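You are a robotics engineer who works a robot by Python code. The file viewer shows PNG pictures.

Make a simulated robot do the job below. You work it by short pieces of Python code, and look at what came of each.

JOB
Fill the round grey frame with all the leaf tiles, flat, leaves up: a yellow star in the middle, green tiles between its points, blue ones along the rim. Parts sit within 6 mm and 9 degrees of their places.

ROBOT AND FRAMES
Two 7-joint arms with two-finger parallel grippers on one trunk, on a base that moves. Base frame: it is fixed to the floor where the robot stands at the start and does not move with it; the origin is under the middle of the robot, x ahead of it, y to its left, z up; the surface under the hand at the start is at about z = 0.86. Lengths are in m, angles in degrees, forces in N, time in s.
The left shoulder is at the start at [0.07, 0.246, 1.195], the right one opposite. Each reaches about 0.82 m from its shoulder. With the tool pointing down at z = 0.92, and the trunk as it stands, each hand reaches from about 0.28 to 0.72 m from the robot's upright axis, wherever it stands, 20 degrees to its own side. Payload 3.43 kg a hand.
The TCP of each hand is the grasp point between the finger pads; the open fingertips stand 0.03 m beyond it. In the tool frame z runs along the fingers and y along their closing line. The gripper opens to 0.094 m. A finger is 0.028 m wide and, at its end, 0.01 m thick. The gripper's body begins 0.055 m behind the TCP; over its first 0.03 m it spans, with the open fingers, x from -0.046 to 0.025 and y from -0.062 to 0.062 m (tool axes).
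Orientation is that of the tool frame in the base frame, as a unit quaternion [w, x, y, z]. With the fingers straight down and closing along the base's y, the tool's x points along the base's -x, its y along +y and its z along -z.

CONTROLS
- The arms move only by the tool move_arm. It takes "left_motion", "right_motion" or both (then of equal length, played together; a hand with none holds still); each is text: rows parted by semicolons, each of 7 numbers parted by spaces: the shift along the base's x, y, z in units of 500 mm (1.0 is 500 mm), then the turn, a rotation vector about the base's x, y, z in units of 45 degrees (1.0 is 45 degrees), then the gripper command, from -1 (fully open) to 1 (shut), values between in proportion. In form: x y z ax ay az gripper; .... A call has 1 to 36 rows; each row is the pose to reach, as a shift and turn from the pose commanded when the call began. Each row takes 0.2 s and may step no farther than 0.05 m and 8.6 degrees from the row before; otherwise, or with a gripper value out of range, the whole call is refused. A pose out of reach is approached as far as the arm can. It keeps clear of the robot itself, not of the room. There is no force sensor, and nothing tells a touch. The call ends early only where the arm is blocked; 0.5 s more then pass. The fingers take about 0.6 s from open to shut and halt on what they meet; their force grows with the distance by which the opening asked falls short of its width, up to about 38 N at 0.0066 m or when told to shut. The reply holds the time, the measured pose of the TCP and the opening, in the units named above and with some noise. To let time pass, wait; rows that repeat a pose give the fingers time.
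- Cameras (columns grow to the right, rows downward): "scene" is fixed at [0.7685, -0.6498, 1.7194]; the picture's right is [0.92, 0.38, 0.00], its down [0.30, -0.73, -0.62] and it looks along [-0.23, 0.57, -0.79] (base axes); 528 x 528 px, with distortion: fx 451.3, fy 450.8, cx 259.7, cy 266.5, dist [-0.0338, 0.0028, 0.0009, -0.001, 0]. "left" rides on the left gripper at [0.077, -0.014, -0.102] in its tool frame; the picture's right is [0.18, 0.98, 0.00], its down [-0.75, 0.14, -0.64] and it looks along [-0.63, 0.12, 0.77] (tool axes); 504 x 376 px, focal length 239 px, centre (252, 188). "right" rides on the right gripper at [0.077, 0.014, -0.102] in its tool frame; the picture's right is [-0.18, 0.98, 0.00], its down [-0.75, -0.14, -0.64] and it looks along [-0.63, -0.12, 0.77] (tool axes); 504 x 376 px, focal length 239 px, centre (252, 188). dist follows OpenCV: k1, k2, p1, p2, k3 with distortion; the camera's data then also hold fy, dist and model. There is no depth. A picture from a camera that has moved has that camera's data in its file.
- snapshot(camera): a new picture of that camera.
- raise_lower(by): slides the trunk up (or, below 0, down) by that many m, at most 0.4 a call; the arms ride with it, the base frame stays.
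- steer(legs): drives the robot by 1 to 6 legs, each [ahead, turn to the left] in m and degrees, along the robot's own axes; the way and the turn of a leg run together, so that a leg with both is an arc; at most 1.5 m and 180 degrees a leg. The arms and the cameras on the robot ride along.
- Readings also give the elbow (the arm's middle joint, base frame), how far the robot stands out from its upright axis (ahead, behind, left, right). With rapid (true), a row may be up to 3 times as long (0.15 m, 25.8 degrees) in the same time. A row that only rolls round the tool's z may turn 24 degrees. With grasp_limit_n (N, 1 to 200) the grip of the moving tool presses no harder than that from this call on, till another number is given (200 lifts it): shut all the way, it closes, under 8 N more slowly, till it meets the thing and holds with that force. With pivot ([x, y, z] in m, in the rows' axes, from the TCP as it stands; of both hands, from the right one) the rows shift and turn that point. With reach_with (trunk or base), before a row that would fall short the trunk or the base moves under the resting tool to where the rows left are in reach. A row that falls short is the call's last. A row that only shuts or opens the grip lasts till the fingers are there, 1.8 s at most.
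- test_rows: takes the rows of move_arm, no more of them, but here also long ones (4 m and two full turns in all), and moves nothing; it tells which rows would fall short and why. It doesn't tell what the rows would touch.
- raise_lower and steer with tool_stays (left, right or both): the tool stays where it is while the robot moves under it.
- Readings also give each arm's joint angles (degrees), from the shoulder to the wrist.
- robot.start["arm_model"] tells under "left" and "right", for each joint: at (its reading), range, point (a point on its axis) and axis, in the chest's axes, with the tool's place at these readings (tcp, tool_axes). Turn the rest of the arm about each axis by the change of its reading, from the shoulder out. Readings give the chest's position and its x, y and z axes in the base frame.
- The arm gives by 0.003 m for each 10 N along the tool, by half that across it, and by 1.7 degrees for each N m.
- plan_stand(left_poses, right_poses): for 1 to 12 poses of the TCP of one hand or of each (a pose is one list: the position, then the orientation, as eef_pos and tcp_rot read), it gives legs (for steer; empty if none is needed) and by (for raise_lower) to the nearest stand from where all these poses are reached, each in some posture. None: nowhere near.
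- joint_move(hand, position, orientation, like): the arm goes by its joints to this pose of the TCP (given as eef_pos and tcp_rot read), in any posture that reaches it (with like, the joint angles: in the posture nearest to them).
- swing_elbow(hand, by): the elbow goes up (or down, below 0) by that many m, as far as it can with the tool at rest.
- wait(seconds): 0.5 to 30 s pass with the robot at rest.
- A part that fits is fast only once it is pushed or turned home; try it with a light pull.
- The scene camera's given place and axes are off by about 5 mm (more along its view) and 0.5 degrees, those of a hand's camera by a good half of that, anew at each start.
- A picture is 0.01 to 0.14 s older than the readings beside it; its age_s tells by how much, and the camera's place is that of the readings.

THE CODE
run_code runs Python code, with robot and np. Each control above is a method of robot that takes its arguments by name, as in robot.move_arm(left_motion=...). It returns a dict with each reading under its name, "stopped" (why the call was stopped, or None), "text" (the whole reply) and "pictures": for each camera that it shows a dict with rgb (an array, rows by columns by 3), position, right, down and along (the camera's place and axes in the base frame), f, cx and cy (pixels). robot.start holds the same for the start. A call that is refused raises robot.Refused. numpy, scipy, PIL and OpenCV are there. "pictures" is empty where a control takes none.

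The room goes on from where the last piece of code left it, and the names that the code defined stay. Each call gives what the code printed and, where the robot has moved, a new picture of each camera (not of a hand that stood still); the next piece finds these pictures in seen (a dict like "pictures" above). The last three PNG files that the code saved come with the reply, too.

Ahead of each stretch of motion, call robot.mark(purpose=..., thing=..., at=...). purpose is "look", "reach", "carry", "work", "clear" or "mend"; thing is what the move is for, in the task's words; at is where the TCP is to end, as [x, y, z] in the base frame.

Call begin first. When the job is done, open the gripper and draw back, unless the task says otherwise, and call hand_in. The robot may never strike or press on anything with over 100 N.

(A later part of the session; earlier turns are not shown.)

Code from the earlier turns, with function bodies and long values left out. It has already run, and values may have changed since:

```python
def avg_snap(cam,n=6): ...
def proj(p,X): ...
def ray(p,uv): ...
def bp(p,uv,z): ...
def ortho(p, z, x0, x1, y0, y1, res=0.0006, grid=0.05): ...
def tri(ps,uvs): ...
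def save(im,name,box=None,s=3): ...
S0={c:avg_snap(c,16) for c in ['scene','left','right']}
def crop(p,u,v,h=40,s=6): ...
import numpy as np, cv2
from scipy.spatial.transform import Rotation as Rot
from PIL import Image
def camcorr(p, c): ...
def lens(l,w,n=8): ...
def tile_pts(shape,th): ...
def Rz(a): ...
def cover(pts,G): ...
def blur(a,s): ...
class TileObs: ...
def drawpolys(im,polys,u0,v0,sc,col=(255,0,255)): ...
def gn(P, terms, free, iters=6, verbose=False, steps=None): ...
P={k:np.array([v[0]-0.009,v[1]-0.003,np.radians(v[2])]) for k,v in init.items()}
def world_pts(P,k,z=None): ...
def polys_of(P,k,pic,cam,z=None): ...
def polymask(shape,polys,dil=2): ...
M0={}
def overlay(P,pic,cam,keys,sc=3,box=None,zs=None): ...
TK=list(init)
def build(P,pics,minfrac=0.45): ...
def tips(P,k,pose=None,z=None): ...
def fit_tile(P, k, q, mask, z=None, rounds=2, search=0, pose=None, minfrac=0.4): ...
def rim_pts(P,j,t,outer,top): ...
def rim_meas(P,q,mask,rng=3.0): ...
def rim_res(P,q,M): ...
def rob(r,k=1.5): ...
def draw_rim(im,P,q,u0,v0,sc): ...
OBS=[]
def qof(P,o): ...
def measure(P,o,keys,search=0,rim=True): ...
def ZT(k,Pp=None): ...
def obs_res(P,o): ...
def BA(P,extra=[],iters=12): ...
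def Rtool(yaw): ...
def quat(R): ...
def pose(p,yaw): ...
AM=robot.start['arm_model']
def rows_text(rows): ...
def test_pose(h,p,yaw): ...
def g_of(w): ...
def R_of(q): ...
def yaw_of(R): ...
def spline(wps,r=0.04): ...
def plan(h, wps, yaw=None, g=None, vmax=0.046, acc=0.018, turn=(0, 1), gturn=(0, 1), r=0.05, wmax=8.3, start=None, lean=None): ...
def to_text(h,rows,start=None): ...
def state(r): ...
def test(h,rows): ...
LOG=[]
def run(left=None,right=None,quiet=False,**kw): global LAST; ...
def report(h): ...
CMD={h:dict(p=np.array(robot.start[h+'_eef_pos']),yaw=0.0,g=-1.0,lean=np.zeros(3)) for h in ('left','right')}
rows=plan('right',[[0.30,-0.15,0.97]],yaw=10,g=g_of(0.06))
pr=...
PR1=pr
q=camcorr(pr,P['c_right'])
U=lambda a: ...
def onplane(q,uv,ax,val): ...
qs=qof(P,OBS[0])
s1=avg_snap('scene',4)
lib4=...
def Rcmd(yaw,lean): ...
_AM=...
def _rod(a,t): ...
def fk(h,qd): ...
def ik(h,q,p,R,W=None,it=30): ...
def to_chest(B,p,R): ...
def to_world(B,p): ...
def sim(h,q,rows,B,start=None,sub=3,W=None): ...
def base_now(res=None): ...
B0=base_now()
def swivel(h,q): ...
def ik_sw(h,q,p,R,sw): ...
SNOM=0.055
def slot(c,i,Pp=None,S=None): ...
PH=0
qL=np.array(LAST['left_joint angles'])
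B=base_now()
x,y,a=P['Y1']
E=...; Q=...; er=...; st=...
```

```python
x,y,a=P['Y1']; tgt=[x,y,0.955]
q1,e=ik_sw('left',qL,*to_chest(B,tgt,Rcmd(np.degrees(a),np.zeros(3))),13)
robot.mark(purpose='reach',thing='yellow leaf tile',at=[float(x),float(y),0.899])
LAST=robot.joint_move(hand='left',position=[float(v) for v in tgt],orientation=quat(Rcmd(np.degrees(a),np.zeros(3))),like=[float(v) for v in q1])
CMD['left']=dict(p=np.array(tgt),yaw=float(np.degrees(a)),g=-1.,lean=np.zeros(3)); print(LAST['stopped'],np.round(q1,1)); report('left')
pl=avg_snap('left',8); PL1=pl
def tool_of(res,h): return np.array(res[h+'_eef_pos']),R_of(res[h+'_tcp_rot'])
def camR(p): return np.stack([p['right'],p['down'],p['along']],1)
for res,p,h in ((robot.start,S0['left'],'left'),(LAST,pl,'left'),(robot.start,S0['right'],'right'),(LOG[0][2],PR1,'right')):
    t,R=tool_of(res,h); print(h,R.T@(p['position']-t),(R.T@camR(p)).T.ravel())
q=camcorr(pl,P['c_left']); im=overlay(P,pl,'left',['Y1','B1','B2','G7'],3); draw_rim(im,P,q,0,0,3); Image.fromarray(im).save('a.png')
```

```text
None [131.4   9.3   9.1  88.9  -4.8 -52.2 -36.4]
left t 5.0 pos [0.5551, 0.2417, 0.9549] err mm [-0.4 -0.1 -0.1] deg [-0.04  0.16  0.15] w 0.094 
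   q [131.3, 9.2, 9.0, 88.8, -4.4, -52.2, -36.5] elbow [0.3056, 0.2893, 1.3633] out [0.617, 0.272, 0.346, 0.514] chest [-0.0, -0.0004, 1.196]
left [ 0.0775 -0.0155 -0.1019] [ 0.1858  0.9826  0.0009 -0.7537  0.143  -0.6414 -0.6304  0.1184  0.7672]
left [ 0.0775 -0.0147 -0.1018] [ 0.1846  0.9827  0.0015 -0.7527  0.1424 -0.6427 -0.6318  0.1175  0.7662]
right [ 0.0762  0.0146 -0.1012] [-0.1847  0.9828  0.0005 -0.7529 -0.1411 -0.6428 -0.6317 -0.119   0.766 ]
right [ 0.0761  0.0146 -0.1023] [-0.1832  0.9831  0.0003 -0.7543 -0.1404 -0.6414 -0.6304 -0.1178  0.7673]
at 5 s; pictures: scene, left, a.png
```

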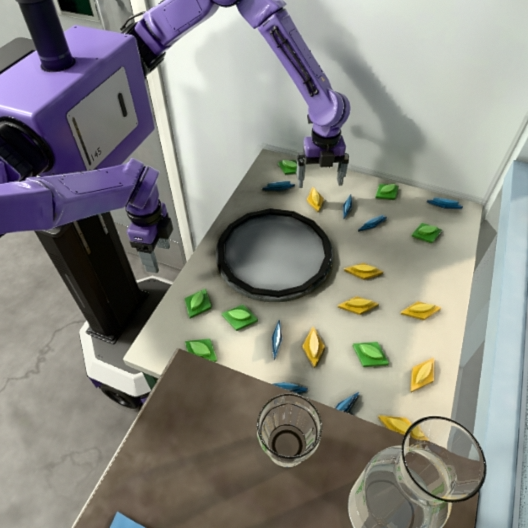

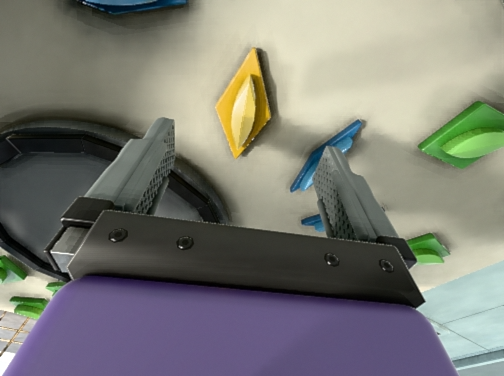

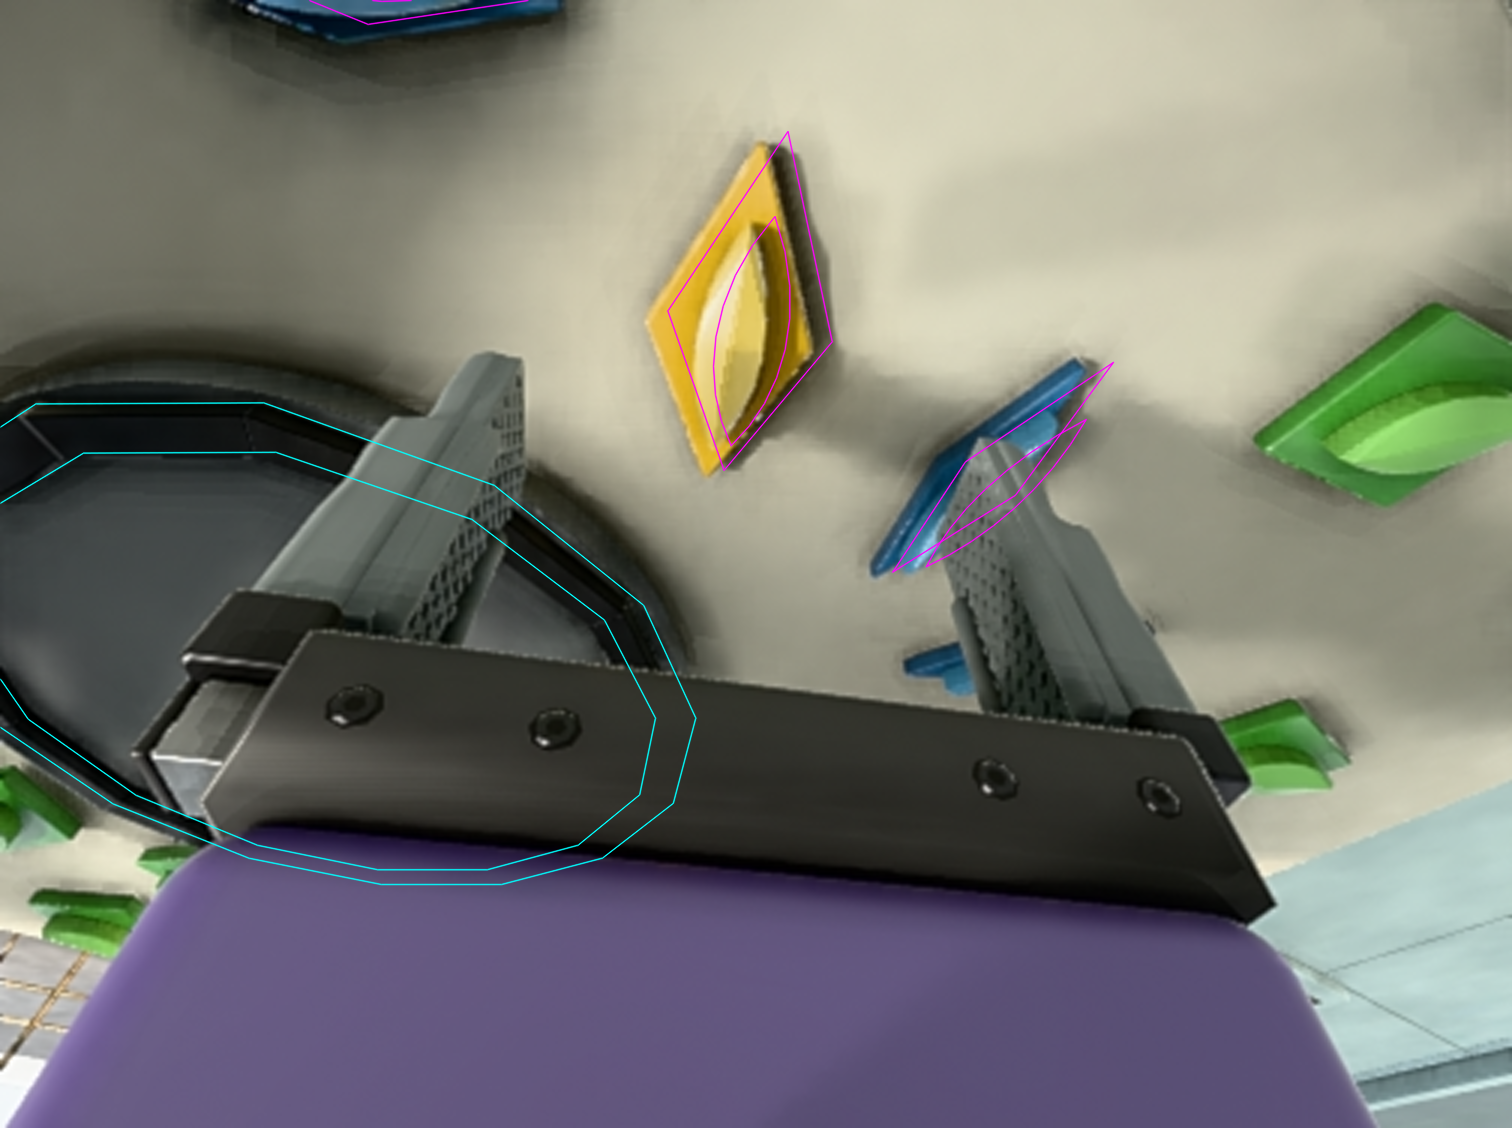

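```python
lib5 = r'''
def mount(h):
    s=1 if h=='left' else -1; az=np.radians(10.6)*s; pt=np.radians(40)
    r=np.array([np.sin(az),np.cos(az),0]); al=np.array([-np.cos(az)*np.sin(pt),np.sin(az)*np.sin(pt),np.cos(pt)]); d=np.cross(al,r)
    return dict(position=np.array([0.0768,-0.0144*s,-0.102]),right=r,down=d,along=al,f=239.3,cx=252.,cy=188.)
def toolcam(P,h): return camcorr(mount(h),P['c_'+h])
def tool_from_pic(p,h):
    m=mount(h); R=camR(p)@camR(m).T; u,s,vt=np.linalg.svd(R); R=u@vt
    return p['position']-R@m['position'],R
def box(x,y,z): return np.array([[a,b,c] for a in x for b in y for c in z])
def finger_boxes(w):
    out=[]
    for s in (-1,1):
        out+= [box((-.014,.014),(s*w/2,s*(w/2+.010)),(0.008,0.030)),box((-.014,.014),(s*w/2,s*(w/2+.0165)),(-0.05,0.012)),box((-.016,.016),(s*(w/2+.002),s*(w/2+.0185)),(-0.06,-0.040))]
    return out
BODY={'left':np.array([(312,630),(1185,735),(1275,905),(1255,925),(1380,1128),(0,1128),(170,880),(215,840),(200,800)])/3,
      'right':np.array([(328,740),(1188,638),(1292,800),(1285,838),(1480,1128),(130,1128),(235,940),(265,915),(240,895)])/3}
def gmask(P,h,w,dil=2):
    q=toolcam(P,h); pl=[cv2.convexHull(proj(q,b).astype(np.float32))[:,0] for b in finger_boxes(w)]
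    return polymask((376,504),pl+[BODY[h]],dil)
'''
open('lib5.py','w').write(lib5); exec(lib5)
o=dict(pic=PL1,cam='left',id=3,mask=M0['left']); P['n3']=np.zeros(6)
for k in ['Y1','B2','G6','G5','B1']:
    print(k,fit_tile(P,k,qof(P,o),o['mask'],search=0.006,minfrac=0.3),P[k])
measure(P,o,['Y1','G6','B2'],search=0.006,rim=False); OBS.append(o)
o=dict(pic=PR1,cam='right',id=4,mask=gmask(P,'right',0.06,4)); P['n4']=np.zeros(6)
measure(P,o,['G1'],search=0.004,rim=False); OBS.append(o); print(o['tiles'])
for i in (1,2): P['n%d'%i]=np.zeros(6)
sd=BA(P,iters=20)
for k in ['c_scene','c_left','c_right','z0','F','fs','Y1','n1','n2','n3','n4']: print(k,P[k],sd[k])
def show(P,o,keys,sc=3,w=None,name='a.png',box_=None):
    q=qof(P,o); im=np.clip(255*(o['pic']['rgb']/255)**0.8,0,255).astype(np.uint8); u0=v0=0
    if box_: u0,v0=box_[:2]; im=im[box_[1]:box_[3],box_[0]:box_[2]]
    im=cv2.resize(im,None,fx=sc,fy=sc,interpolation=cv2.INTER_CUBIC)
    for k in keys:
        W=world_pts(P,k,ZT(k))
        if ((W[0]-q['position'])@q['along']).min()>0.04: drawpolys(im,[proj(q,a) for a in W],u0,v0,sc)
    draw_rim(im,P,q,u0,v0,sc)
    if w:
        for b in finger_boxes(w):
            hl=cv2.convexHull(proj(toolcam(P,o['cam']),b).astype(np.float32))[:,0]
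            cv2.polylines(im,[np.round(((hl-[u0,v0]+.5)*sc-.5)*16).astype(np.int32)],True,(255,0,0),1,cv2.LINE_AA,4)
    if name: Image.fromarray(im).save(name)
    return im
show(P,OBS[3],TK,w=0.094); show(P,OBS[4],TK,w=0.06,name='b.png');
```

```text
Y1 {'pose': array([ 0.553 ,  0.2361, -1.0916]), 'frac': np.float64(0.9994904190346856), 'rms': np.float64(15.702661587343089), 'sd': array([0.0001, 0.0001, 0.0027]), 'uv': array([[237.2991, 147.5073],
       [250.3913,  70.3523]])} [ 0.5555  0.2418 -1.0938]
B2 {'pose': array([ 0.6414,  0.2435, -1.4882]), 'frac': np.float64(0.5526946107784431), 'rms': np.float64(8.672734103782533), 'sd': array([0.0001, 0.0002, 0.0031]), 'uv': array([[300.0149, 185.2396],
       [349.5064, 136.8117]])} [ 0.6449  0.2497 -1.5003]
G6 {'pose': array([0.7266, 0.3414, 0.9396]), 'frac': np.float64(0.9360345662597386), 'rms': np.float64(6.801171533815143), 'sd': array([0.0001, 0.0001, 0.0042]), 'uv': array([[511.2623, 131.9103],
       [437.391 , 147.7168]])} [0.731  0.3487 0.9279]
G5 {'pose': array([0.8557, 0.2267, 0.5644]), 'frac': np.float64(0.6468699839486356), 'rms': np.float64(6.39870064378497), 'sd': array([0.0003, 0.0002, 0.0117]), 'uv': array([[441.1497, 255.1687],
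       [400.1417, 252.5052]])} [0.8588 0.2331 0.6027]
B1 None [0.4454 0.2528 0.5463]
{'G1': (array([[200.5035, 202.0362],
       [250.1815, 201.0398]]), np.float64(0.44803506509329966))}
c_scene [-0.002   0.0048  0.0063  0.0071 -0.0086  0.0021] [0.0025 0.0023 0.0024 0.0019 0.0021 0.002 ]
c_left [ 0.0025  0.0003 -0.0027 -0.0007  0.0018 -0.0005] [0.0009 0.0012 0.0015 0.0024 0.0022 0.002 ]
c_right [-0.0003  0.0004 -0.0031  0.002   0.0032 -0.0038] [0.0012 0.0013 0.0017 0.0021 0.0021 0.002 ]
z0 [0.8604] [0.0017]
F [0.5169 0.0204 0.2256] [0.0008 0.0009 0.0073]
fs [0.124  0.1398 0.015  0.0067] [0.0003 0.0004 0.0005 0.0008]
Y1 [ 0.5503  0.2405 -1.0902] [0.0008 0.0009 0.0055]
n1 [-0.0002  0.      0.0003 -0.0002 -0.0004 -0.0004] [0.0005 0.0005 0.0005 0.0011 0.0011 0.0011]
n2 [-0.0002 -0.0003 -0.0001  0.0006 -0.0001 -0.0003] [0.0004 0.0005 0.0005 0.0011 0.0011 0.0012]
n3 [ 0.0004 -0.     -0.0003  0.0001  0.0006  0.0003] [0.0005 0.0005 0.0005 0.0012 0.0012 0.0012]
n4 [ 0.0002  0.0003  0.     -0.0005  0.0004 -0.0001] [0.0004 0.0005 0.0005 0.0012 0.0011 0.0012]
at 5 s; pictures: a.png, b.png
```

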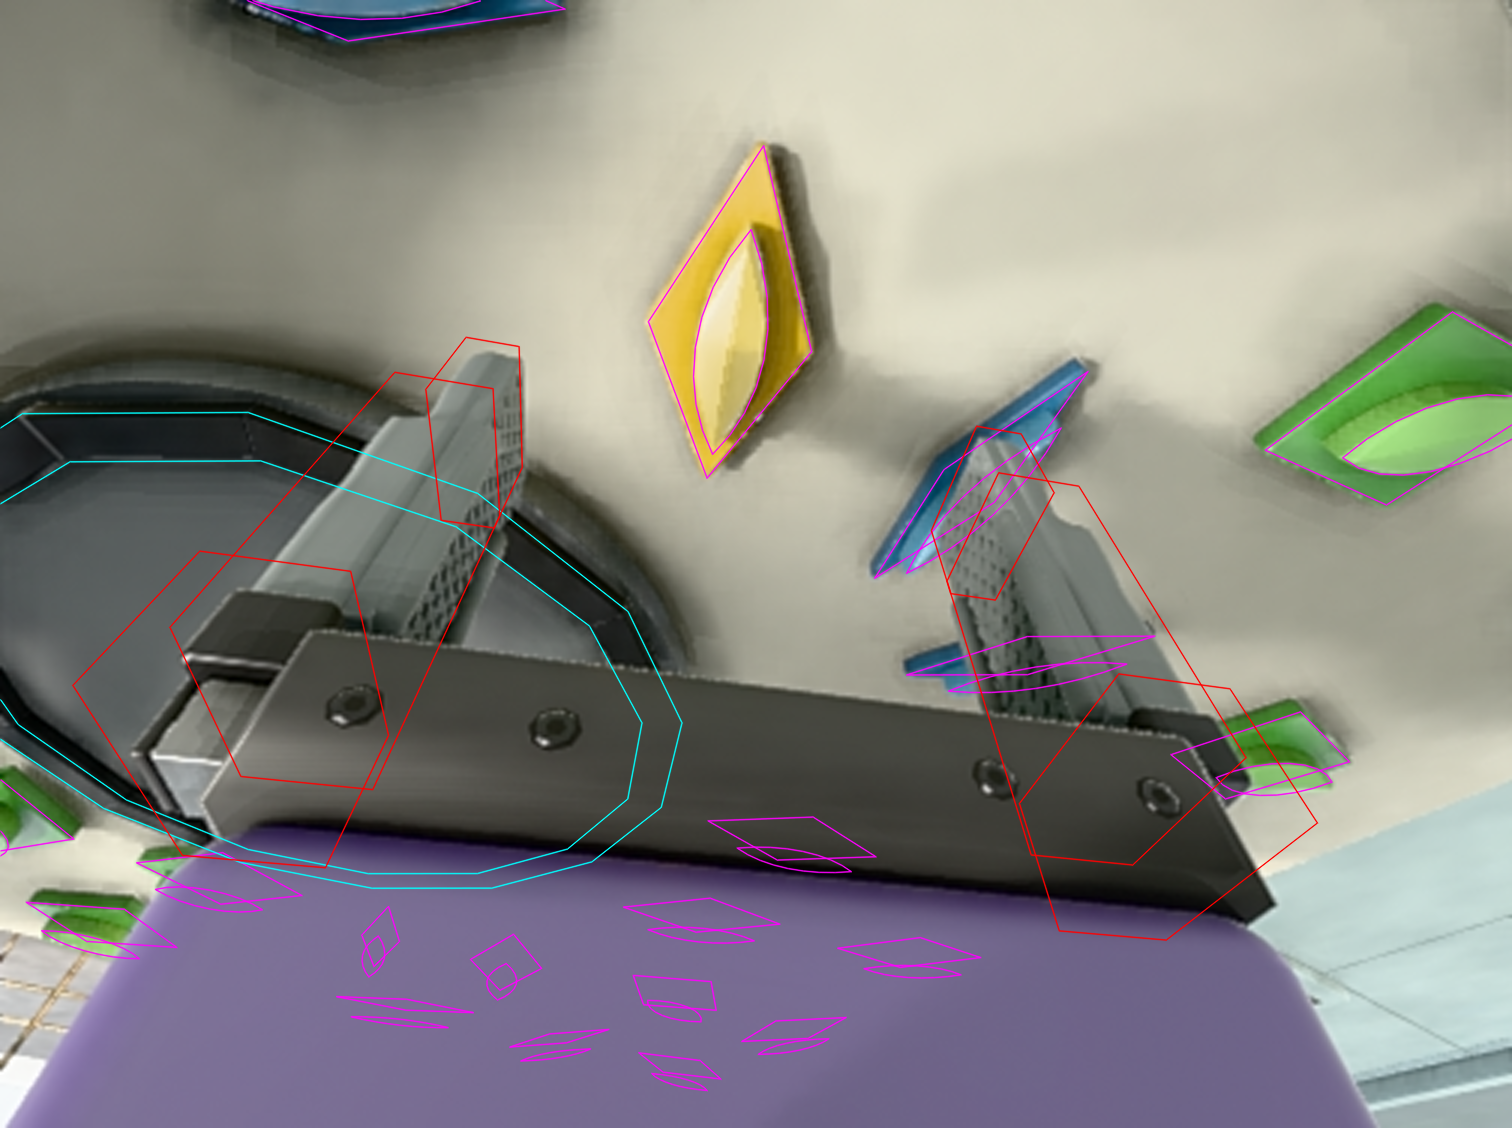

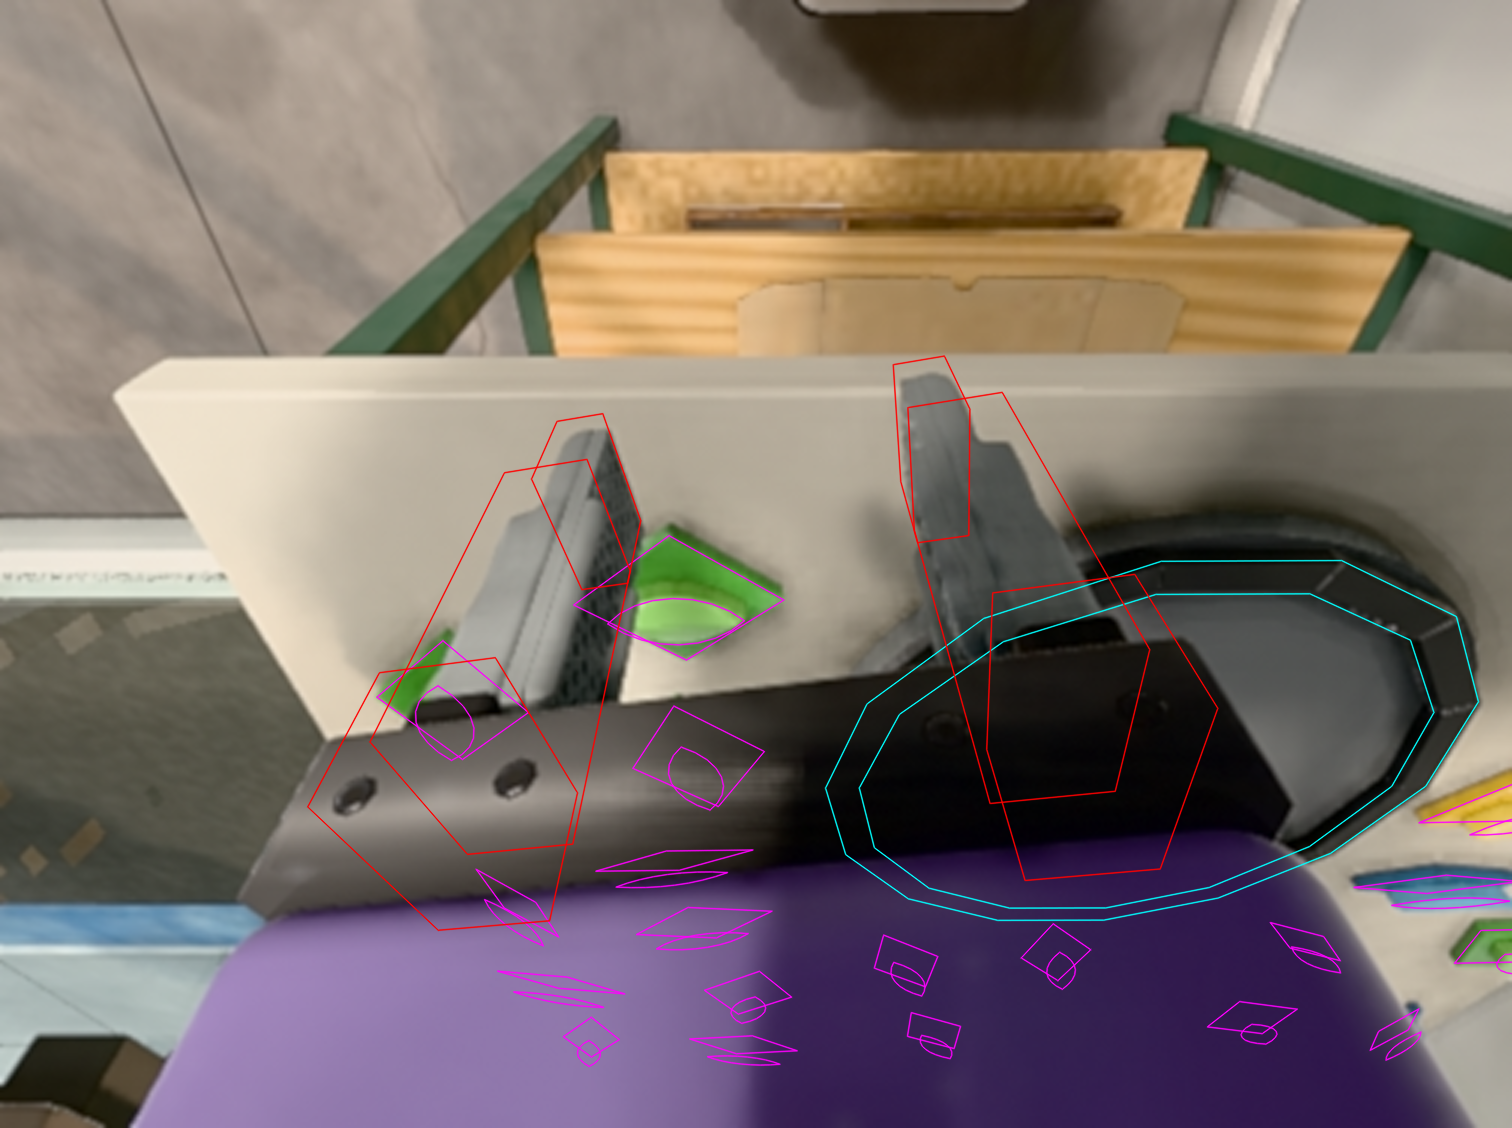

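```python
SCR={'left':np.array([(355,706),(555,728),(996,778),(1160,797)])/3-0.33,'right':np.array([(354,795),(516,778),(947,731),(1144,710)])/3-0.33}
ims=[]
for h,p in (('left',S0['left']),('right',S0['right'])):
    row=[]
    for u,v in SCR[h]:
        pp=dict(rgb=255*np.clip(p['rgb']/140,0,1)**0.7); c=crop(pp,u,v,12,14); cv2.drawMarker(c,(168,168),(255,0,0),cv2.MARKER_CROSS,330,1); row.append(c)
    ims.append(np.hstack(row))
Image.fromarray(np.vstack(ims)).save('a.png')
def shape_fit(P,items,free=('shY','shG','shB','th')):
    Q={k:P[k].copy() for k in ('shY','shG','shB','th')}; 
    for rnd in range(2):
        terms=[]
        for n,(o,k) in enumerate(items):
            q=qof(P,o); nm='p%d'%n; Q.setdefault(nm,P[k].copy()); ztop=ZT(k)+P['th'][0]
            def pl(Q,q=q,nm=nm,k=k,ztop=ztop):
                p=Q[nm]; return [proj(q,w@Rz(p[2]).T+[p[0],p[1],ztop-Q['th'][0]]) for w in tile_pts(Q['sh'+k[0]],Q['th'])]
            ob=TileObs(q,pl(Q),o['mask'])
            if not ob.ok: continue
            ob.reweight(pl(Q)); sc=1/(ob.rms*3.5); terms.append(([nm,'sh'+k[0],'th'],lambda Q,ob=ob,pl=pl,sc=sc:sc*ob.res(pl(Q))))
        fr=[k for k in Q if k in free or k[0]=='p']
        terms+=[([k],lambda Q,k=k:(Q[k]-P[k])/0.002) for k in free]
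        sd=gn(Q,terms,fr,iters=8)
    return {k:Q[k] for k in free}
print(shape_fit(P,[(OBS[3],'Y1'),(OBS[3],'G6'),(OBS[3],'B2'),(OBS[4],'G1'),(OBS[1],'G7'),(OBS[1],'B1')]))
```

```text
{'shY': array([0.0472, 0.0228, 0.0299, 0.0091]), 'shG': array([0.0414, 0.0331, 0.0255, 0.0122]), 'shB': array([0.047 , 0.0119, 0.0329, 0.0059]), 'th': array([0.0078, 0.0182])}
at 5 s; pictures: a.png
```

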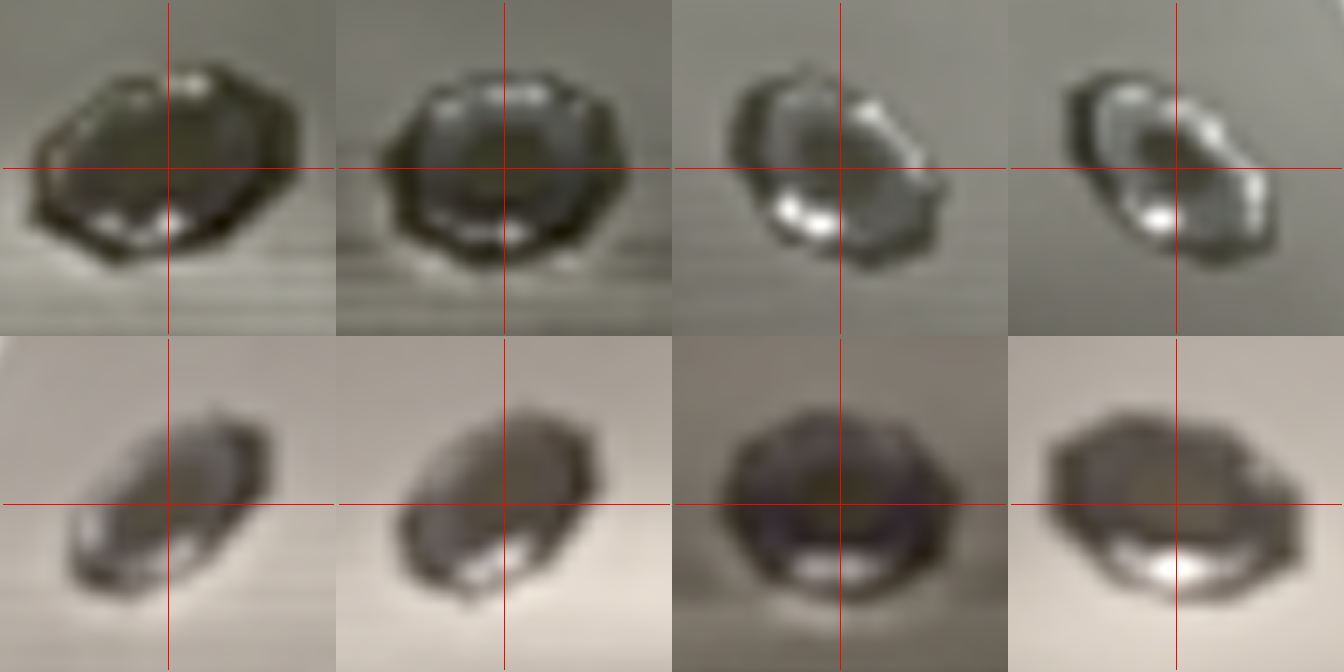

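```python
P['shY']=np.array([0.0471,0.0227,0.0302,0.0091]);P['shG']=np.array([0.0412,0.0329,0.0256,0.0122]);P['shB']=np.array([0.0475,0.0111,0.0327,0.0060]);P['th']=np.array([0.0077,0.0183])
SCR['left']+=np.array([(-3,-2),(0,0),(-4,1),(-3,0)])/14; SCR['right']+=np.array([(3,1),(-4,2),(0,2),(2,3)])/14
P['scr']=np.array([0.025,-0.058,0.035,0.02])
def scr_res(P,h):
    x,z,y1,y2=P['scr']; X=np.array([[x,y,z] for y in (-y1,-y2,y2,y1)]); return (proj(toolcam(P,h),X)-SCR[h]).ravel()/0.4
EXTRA=[(['scr','c_'+h],lambda P,h=h:scr_res(P,h)) for h in ('left','right')]
pri=[(['c_scene'],lambda P:P['c_scene']/np.array([.004,.004,.007,.007,.007,.007])),
     (['c_left'],lambda P:P['c_left']/np.array([.0025,.0025,.004,.005,.005,.005])),
     (['c_right'],lambda P:P['c_right']/np.array([.0025,.0025,.004,.005,.005,.005]))]
def BA(P,extra=None,iters=12,obs=None):
    terms=list(pri)+list(EXTRA if extra is None else extra); keys=set()
    for o in (OBS if obs is None else obs):
        nm=['c_'+o['cam'],'z0','F','fs']+list(o['tiles']); keys|=set(o['tiles'])
        n='n%d'%o['id']
        if n in P:
            nm.append(n); keys.add(n); terms.append(([n],lambda P,n=n:P[n]/np.array([.0005]*3+[.0012]*3)))
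        terms.append((nm,lambda P,o=o:obs_res(P,o)))
    terms.append((['z0'],lambda P:(P['z0']-0.86)/0.006))
    free=sorted(keys)+['c_scene','c_left','c_right','z0','F','fs','scr']
    return gn(P,terms,free,iters=iters)
gn(P,EXTRA,['scr'],iters=10); print(P['scr'],scr_res(P,'left'),scr_res(P,'right'))
for o in OBS[:3]: measure(P,o,list(o['tiles']))
measure(P,OBS[3],['Y1','G6','B2','G5'],rim=False)
sd=BA(P,iters=20)
for k in ['c_scene','c_left','c_right','z0','F','fs','Y1','n1','n2','n3','n4','scr']: print(k,P[k],sd[k])
print(scr_res(P,'left'),scr_res(P,'right')); print([round(np.sqrt(np.mean(obs_res(P,o)**2)),2) for o in OBS])
show(P,OBS[3],TK,w=0.094,sc=5,box_=(120,20,400,230));
```

```text
[ 0.0223 -0.0636  0.0387  0.0212] [ -7.6881   1.3814  -7.9031   1.3601 -10.035    0.2832 -11.6355  -0.2512] [-9.8432  0.0943 -8.7247 -0.6994 -6.7586 -1.1917 -6.4473 -1.9364]
c_scene [-0.0022  0.005   0.0044  0.0068 -0.0092  0.0016] [0.0022 0.0022 0.0025 0.0018 0.0019 0.0015]
c_left [ 0.0018  0.0009 -0.0032  0.0006  0.0017 -0.0012] [0.0006 0.0012 0.0017 0.0022 0.0019 0.0013]
c_right [-0.0015  0.0005 -0.0045  0.0017  0.0027 -0.0051] [0.0006 0.0012 0.0017 0.0019 0.0017 0.0013]
z0 [0.8608] [0.0019]
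F [0.5165 0.0194 0.2267] [0.0008 0.0005 0.0072]
fs [0.1242 0.14   0.0148 0.0066] [0.0003 0.0004 0.0005 0.0008]
Y1 [ 0.5498  0.2398 -1.0898] [0.0008 0.0007 0.0052]
n1 [-0.0001 -0.0001  0.0001  0.     -0.0002 -0.0002] [0.0005 0.0005 0.0004 0.0011 0.0011 0.001 ]
n2 [-0.0001 -0.0001  0.      0.0004 -0.     -0.0001] [0.0004 0.0004 0.0005 0.0011 0.0011 0.0011]
n3 [ 0.0003  0.0001 -0.0003 -0.      0.0006  0.0004] [0.0005 0.0005 0.0004 0.0011 0.0011 0.0011]
n4 [ 0.0002  0.0002  0.     -0.0003  0.0004 -0.0001] [0.0004 0.0004 0.0005 0.0011 0.0011 0.0012]
scr [ 0.0237 -0.0653  0.038   0.0208] [0.0024 0.0025 0.0017 0.0009]
[-0.4007  0.0295  0.4293  0.335   0.3952 -0.0491 -0.5118 -0.336 ] [-0.2977  0.262   0.1584 -0.2141  0.3107  0.1495 -0.248  -0.2006]
[np.float64(0.36), np.float64(0.45), np.float64(0.5), np.float64(0.27), np.float64(0.37)]
at 5 s; pictures: a.png
```

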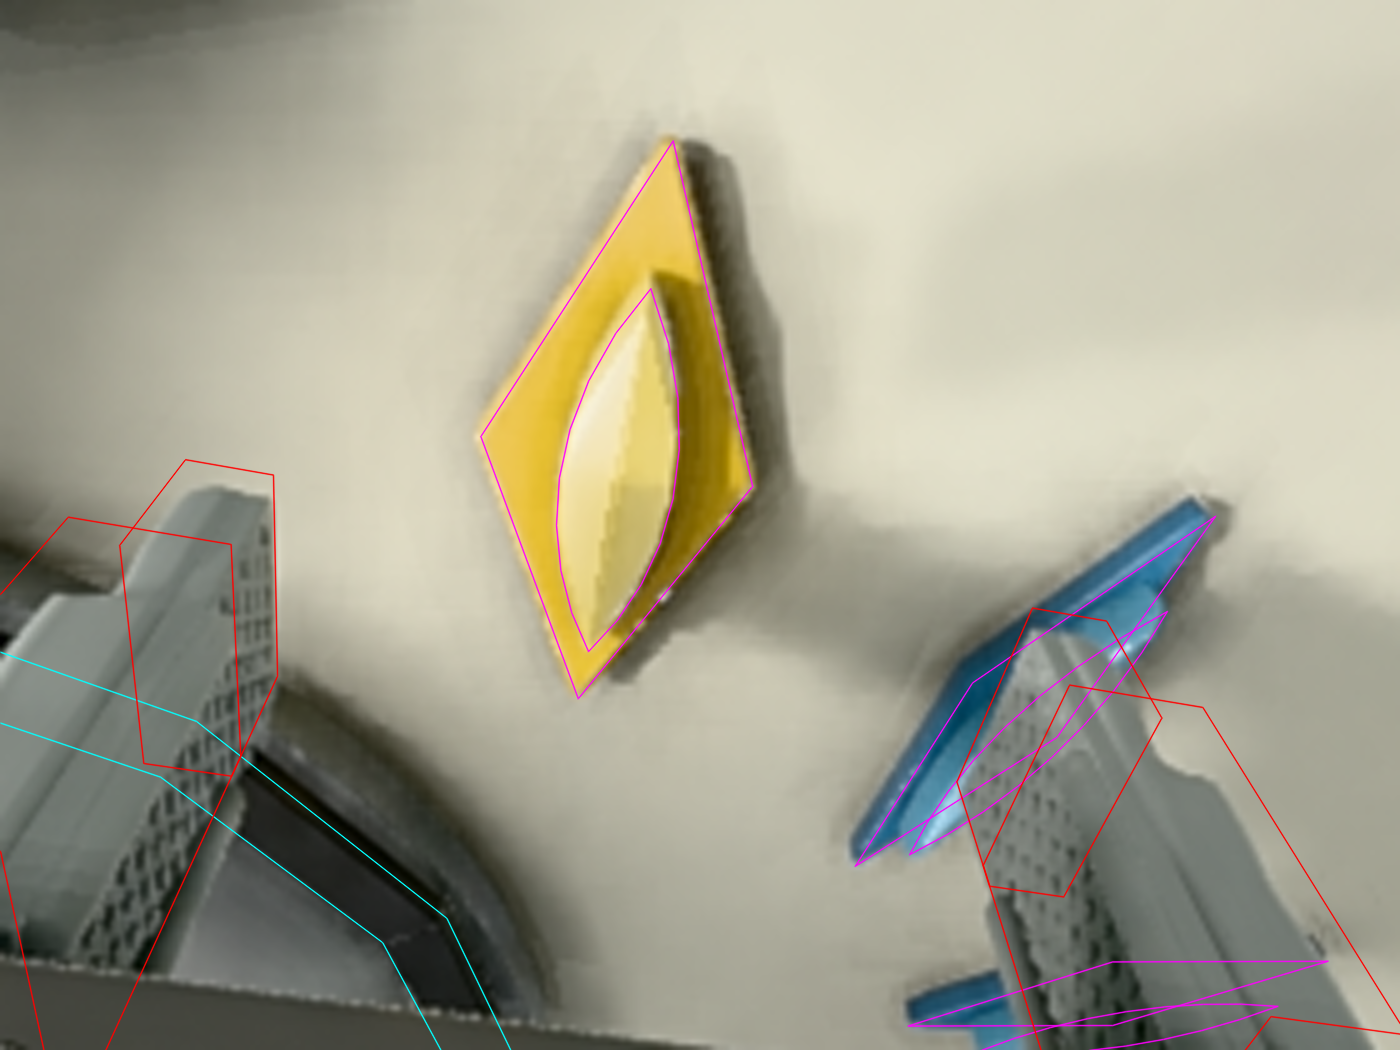

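```python
lib6 = r'''
OPEN={'Y':0.033,'G':0.038,'B':0.027}
def snap(h,n=5,keys=(),w=None,add=True,search=0,rim=True,xmask=None):
    pic=avg_snap(h,n); w=LAST[h+'_grip_width'] if w is None else w
    o=dict(pic=pic,cam=h,id=NID[0],mask=gmask(P,h,w),w=w,cmd=dict(CMD[h]),tiles={},rim=np.zeros((0,8))); NID[0]+=1
    ALL.append(o)
    t,R=tool_from_pic(pic,h); o['err']=t-CMD[h]['p']; o['rerr']=np.degrees(Rot.from_matrix(R@Rcmd(CMD[h]['yaw'],CMD[h]['lean']).T).as_rotvec())
    return o
def near(a,ref): return ref+(a-ref+90)%180-90
def gripz(): return P['z0'][0]+P['th'][0]+0.002+0.030
def close(h,f=15):
    c=CMD[h]; return run(**{h:[np.r_[c['p'],c['yaw'],1.0,c['lean']]]},grasp_limit_n=f,quiet=True)
'''
open('lib6.py','w').write(lib6); exec(lib6); NID=[5]; ALL=[]
t,R=tool_from_pic(PL1,'left'); print(t-CMD['left']['p'])
f=fit_tile(P,'Y1',camcorr(PL1,P['c_left']),OBS[3]['mask']); print(f)
tg=np.r_[f['pose'][:2]-(t-CMD['left']['p'])[:2],gripz()]
rows=plan('left',[[tg[0],tg[1],tg[2]+0.02],tg],yaw=np.degrees(f['pose'][2]),g=g_of(OPEN['Y']),gturn=(0,0.5),turn=(0,0.6),acc=0.008,r=0.02); print(rows[:,:5])
robot.mark(purpose='reach',thing='yellow leaf tile',at=[float(v) for v in tg])
run(left=rows)
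o1=snap('left'); print(o1['err'],o1['rerr']); print(fit_tile(P,'Y1',qof(P,o1),o1['mask']))
show(P,o1,['Y1','B2'],sc=4,w=o1['w'],box_=(100,20,420,270));
```

```text
[-0.0011  0.0003 -0.0003]
{'pose': array([ 0.5494,  0.2395, -1.0894]), 'frac': np.float64(0.9997734442382452), 'rms': np.float64(15.612048513428663), 'sd': array([0.0001, 0.0001, 0.0027]), 'uv': array([[237.2794, 147.7714],
       [250.4931,  70.0183]])}
[[  0.5548   0.2414   0.9497 -62.6276  -0.7439]
 [  0.5529   0.2404   0.937  -62.5291  -0.1371]
 [  0.551    0.2394   0.9187 -62.4164   0.2979]
 [  0.5505   0.2392   0.9059 -62.4164   0.2979]
 [  0.5505   0.2392   0.9005 -62.4164   0.2979]]
left t 6.5 pos [0.55, 0.2388, 0.9001] err mm [-0.5 -0.4 -0.4] deg [-0.04  0.16 -0.1 ] w 0.0333 
   q [124.5, 8.1, 8.6, 87.7, -6.9, -45.2, -37.8] elbow [0.3253, 0.284, 1.3328] out [0.606, 0.272, 0.34, 0.514] chest [0.0001, -0.0003, 1.196]
[-0.0008  0.0005 -0.0005] [-0.0598  0.2748 -0.0909]
{'pose': array([ 0.5496,  0.2398, -1.0906]), 'frac': np.float64(0.8840489524994815), 'rms': np.float64(21.38178788500754), 'sd': array([0.0001, 0.0002, 0.0033]), 'uv': array([[241.0194, 187.3371],
       [259.5888,  97.7778]])}
at 6 s; pictures: scene, left, a.png
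```

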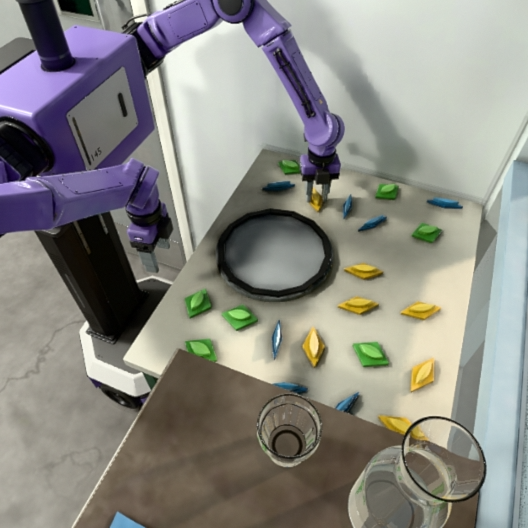

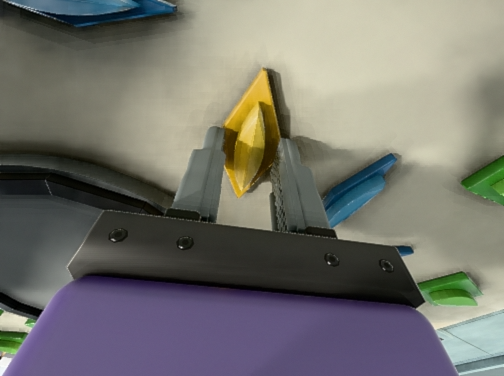

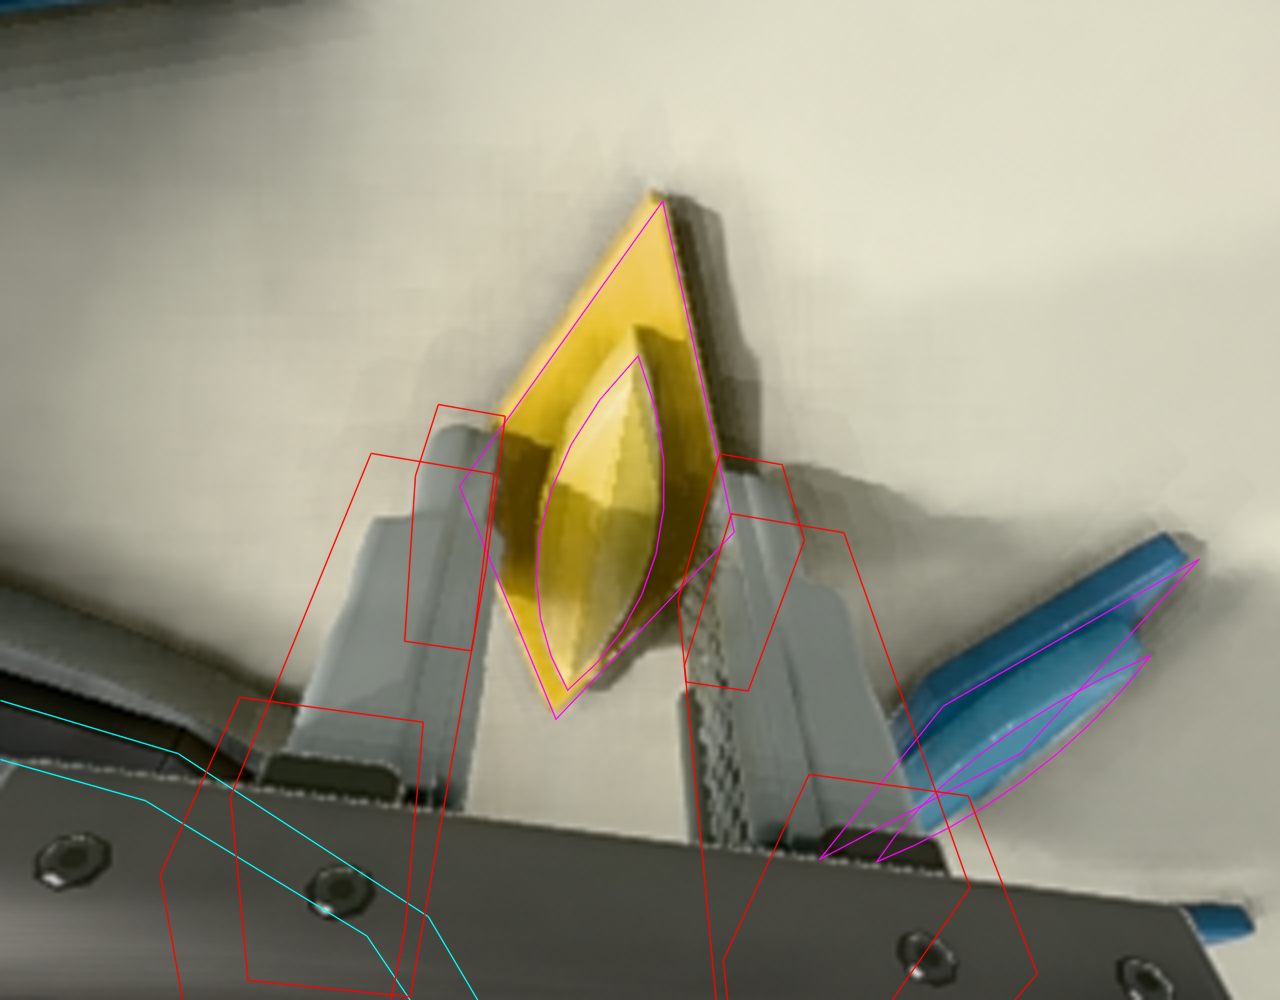

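```python
close('left'); report('left')
o2=snap('left')
ZG={'left':CMD['left']['p'][2]}
s=slot('Y',3); print(s)
zh=ZG['left']+P['fs'][2]+0.028
c=CMD['left']
rows=plan('left',[[c['p'][0],c['p'][1],zh+0.012],[s[0],s[1],zh+0.012],[s[0],s[1],zh]],yaw=near(np.degrees(s[2]),-20),turn=('0.025','0.02'))
Q,E,er=sim('left',LAST['left_joint angles'],rows,base_now()); print(E[:,1].max(),er.max(),np.round(Q[-1])); t=test('left',rows); print(t)
if t.startswith('every') and LAST['left_grip_width']>0.012:
    robot.mark(purpose='carry',thing='yellow leaf tile',at=[float(s[0]),float(s[1]),float(zh-0.028)])
    run(left=rows); o3=snap('left'); print(o3['err'],o3['rerr'])
    show(P,o2,['Y1','B2'],sc=4,w=o2['w'],box_=(100,20,420,270)); show(P,o3,['G2','G1'],w=o3['w'],name='b.png')
```

```text
left t 7.6 pos [0.5501, 0.2387, 0.8997] err mm [-0.4 -0.5 -0.8] deg [-0.04  0.16 -0.16] w 0.0173 
   q [124.4, 8.1, 8.6, 87.6, -6.9, -45.3, -37.8] elbow [0.3221, 0.2826, 1.3303] out [0.606, 0.272, 0.34, 0.514] chest [-0.0, -0.0003, 1.196]
[ 0.4682  0.0303 -0.2221]
0.2829393083705971 3.478661810566141e-05 [140. -23.  19.  98.  19. -44.  22.]
every row is in reach
left t 10.6 pos [0.4679, 0.0309, 0.9441] err mm [-0.3  0.6  0.8] deg [ 0.03  0.23 -0.13] w 0.0172 
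   q [133.6, -8.6, 29.0, 97.4, -11.5, -46.7, 44.4] elbow [0.293, 0.1893, 1.3733] out [0.529, 0.272, 0.309, 0.514] chest [-0.0003, -0.002, 1.1949]
[-0.0005 -0.001  -0.0007] [ 0.0981  0.2476 -0.0372]
at 11 s; pictures: scene, left, a.png, b.png
```

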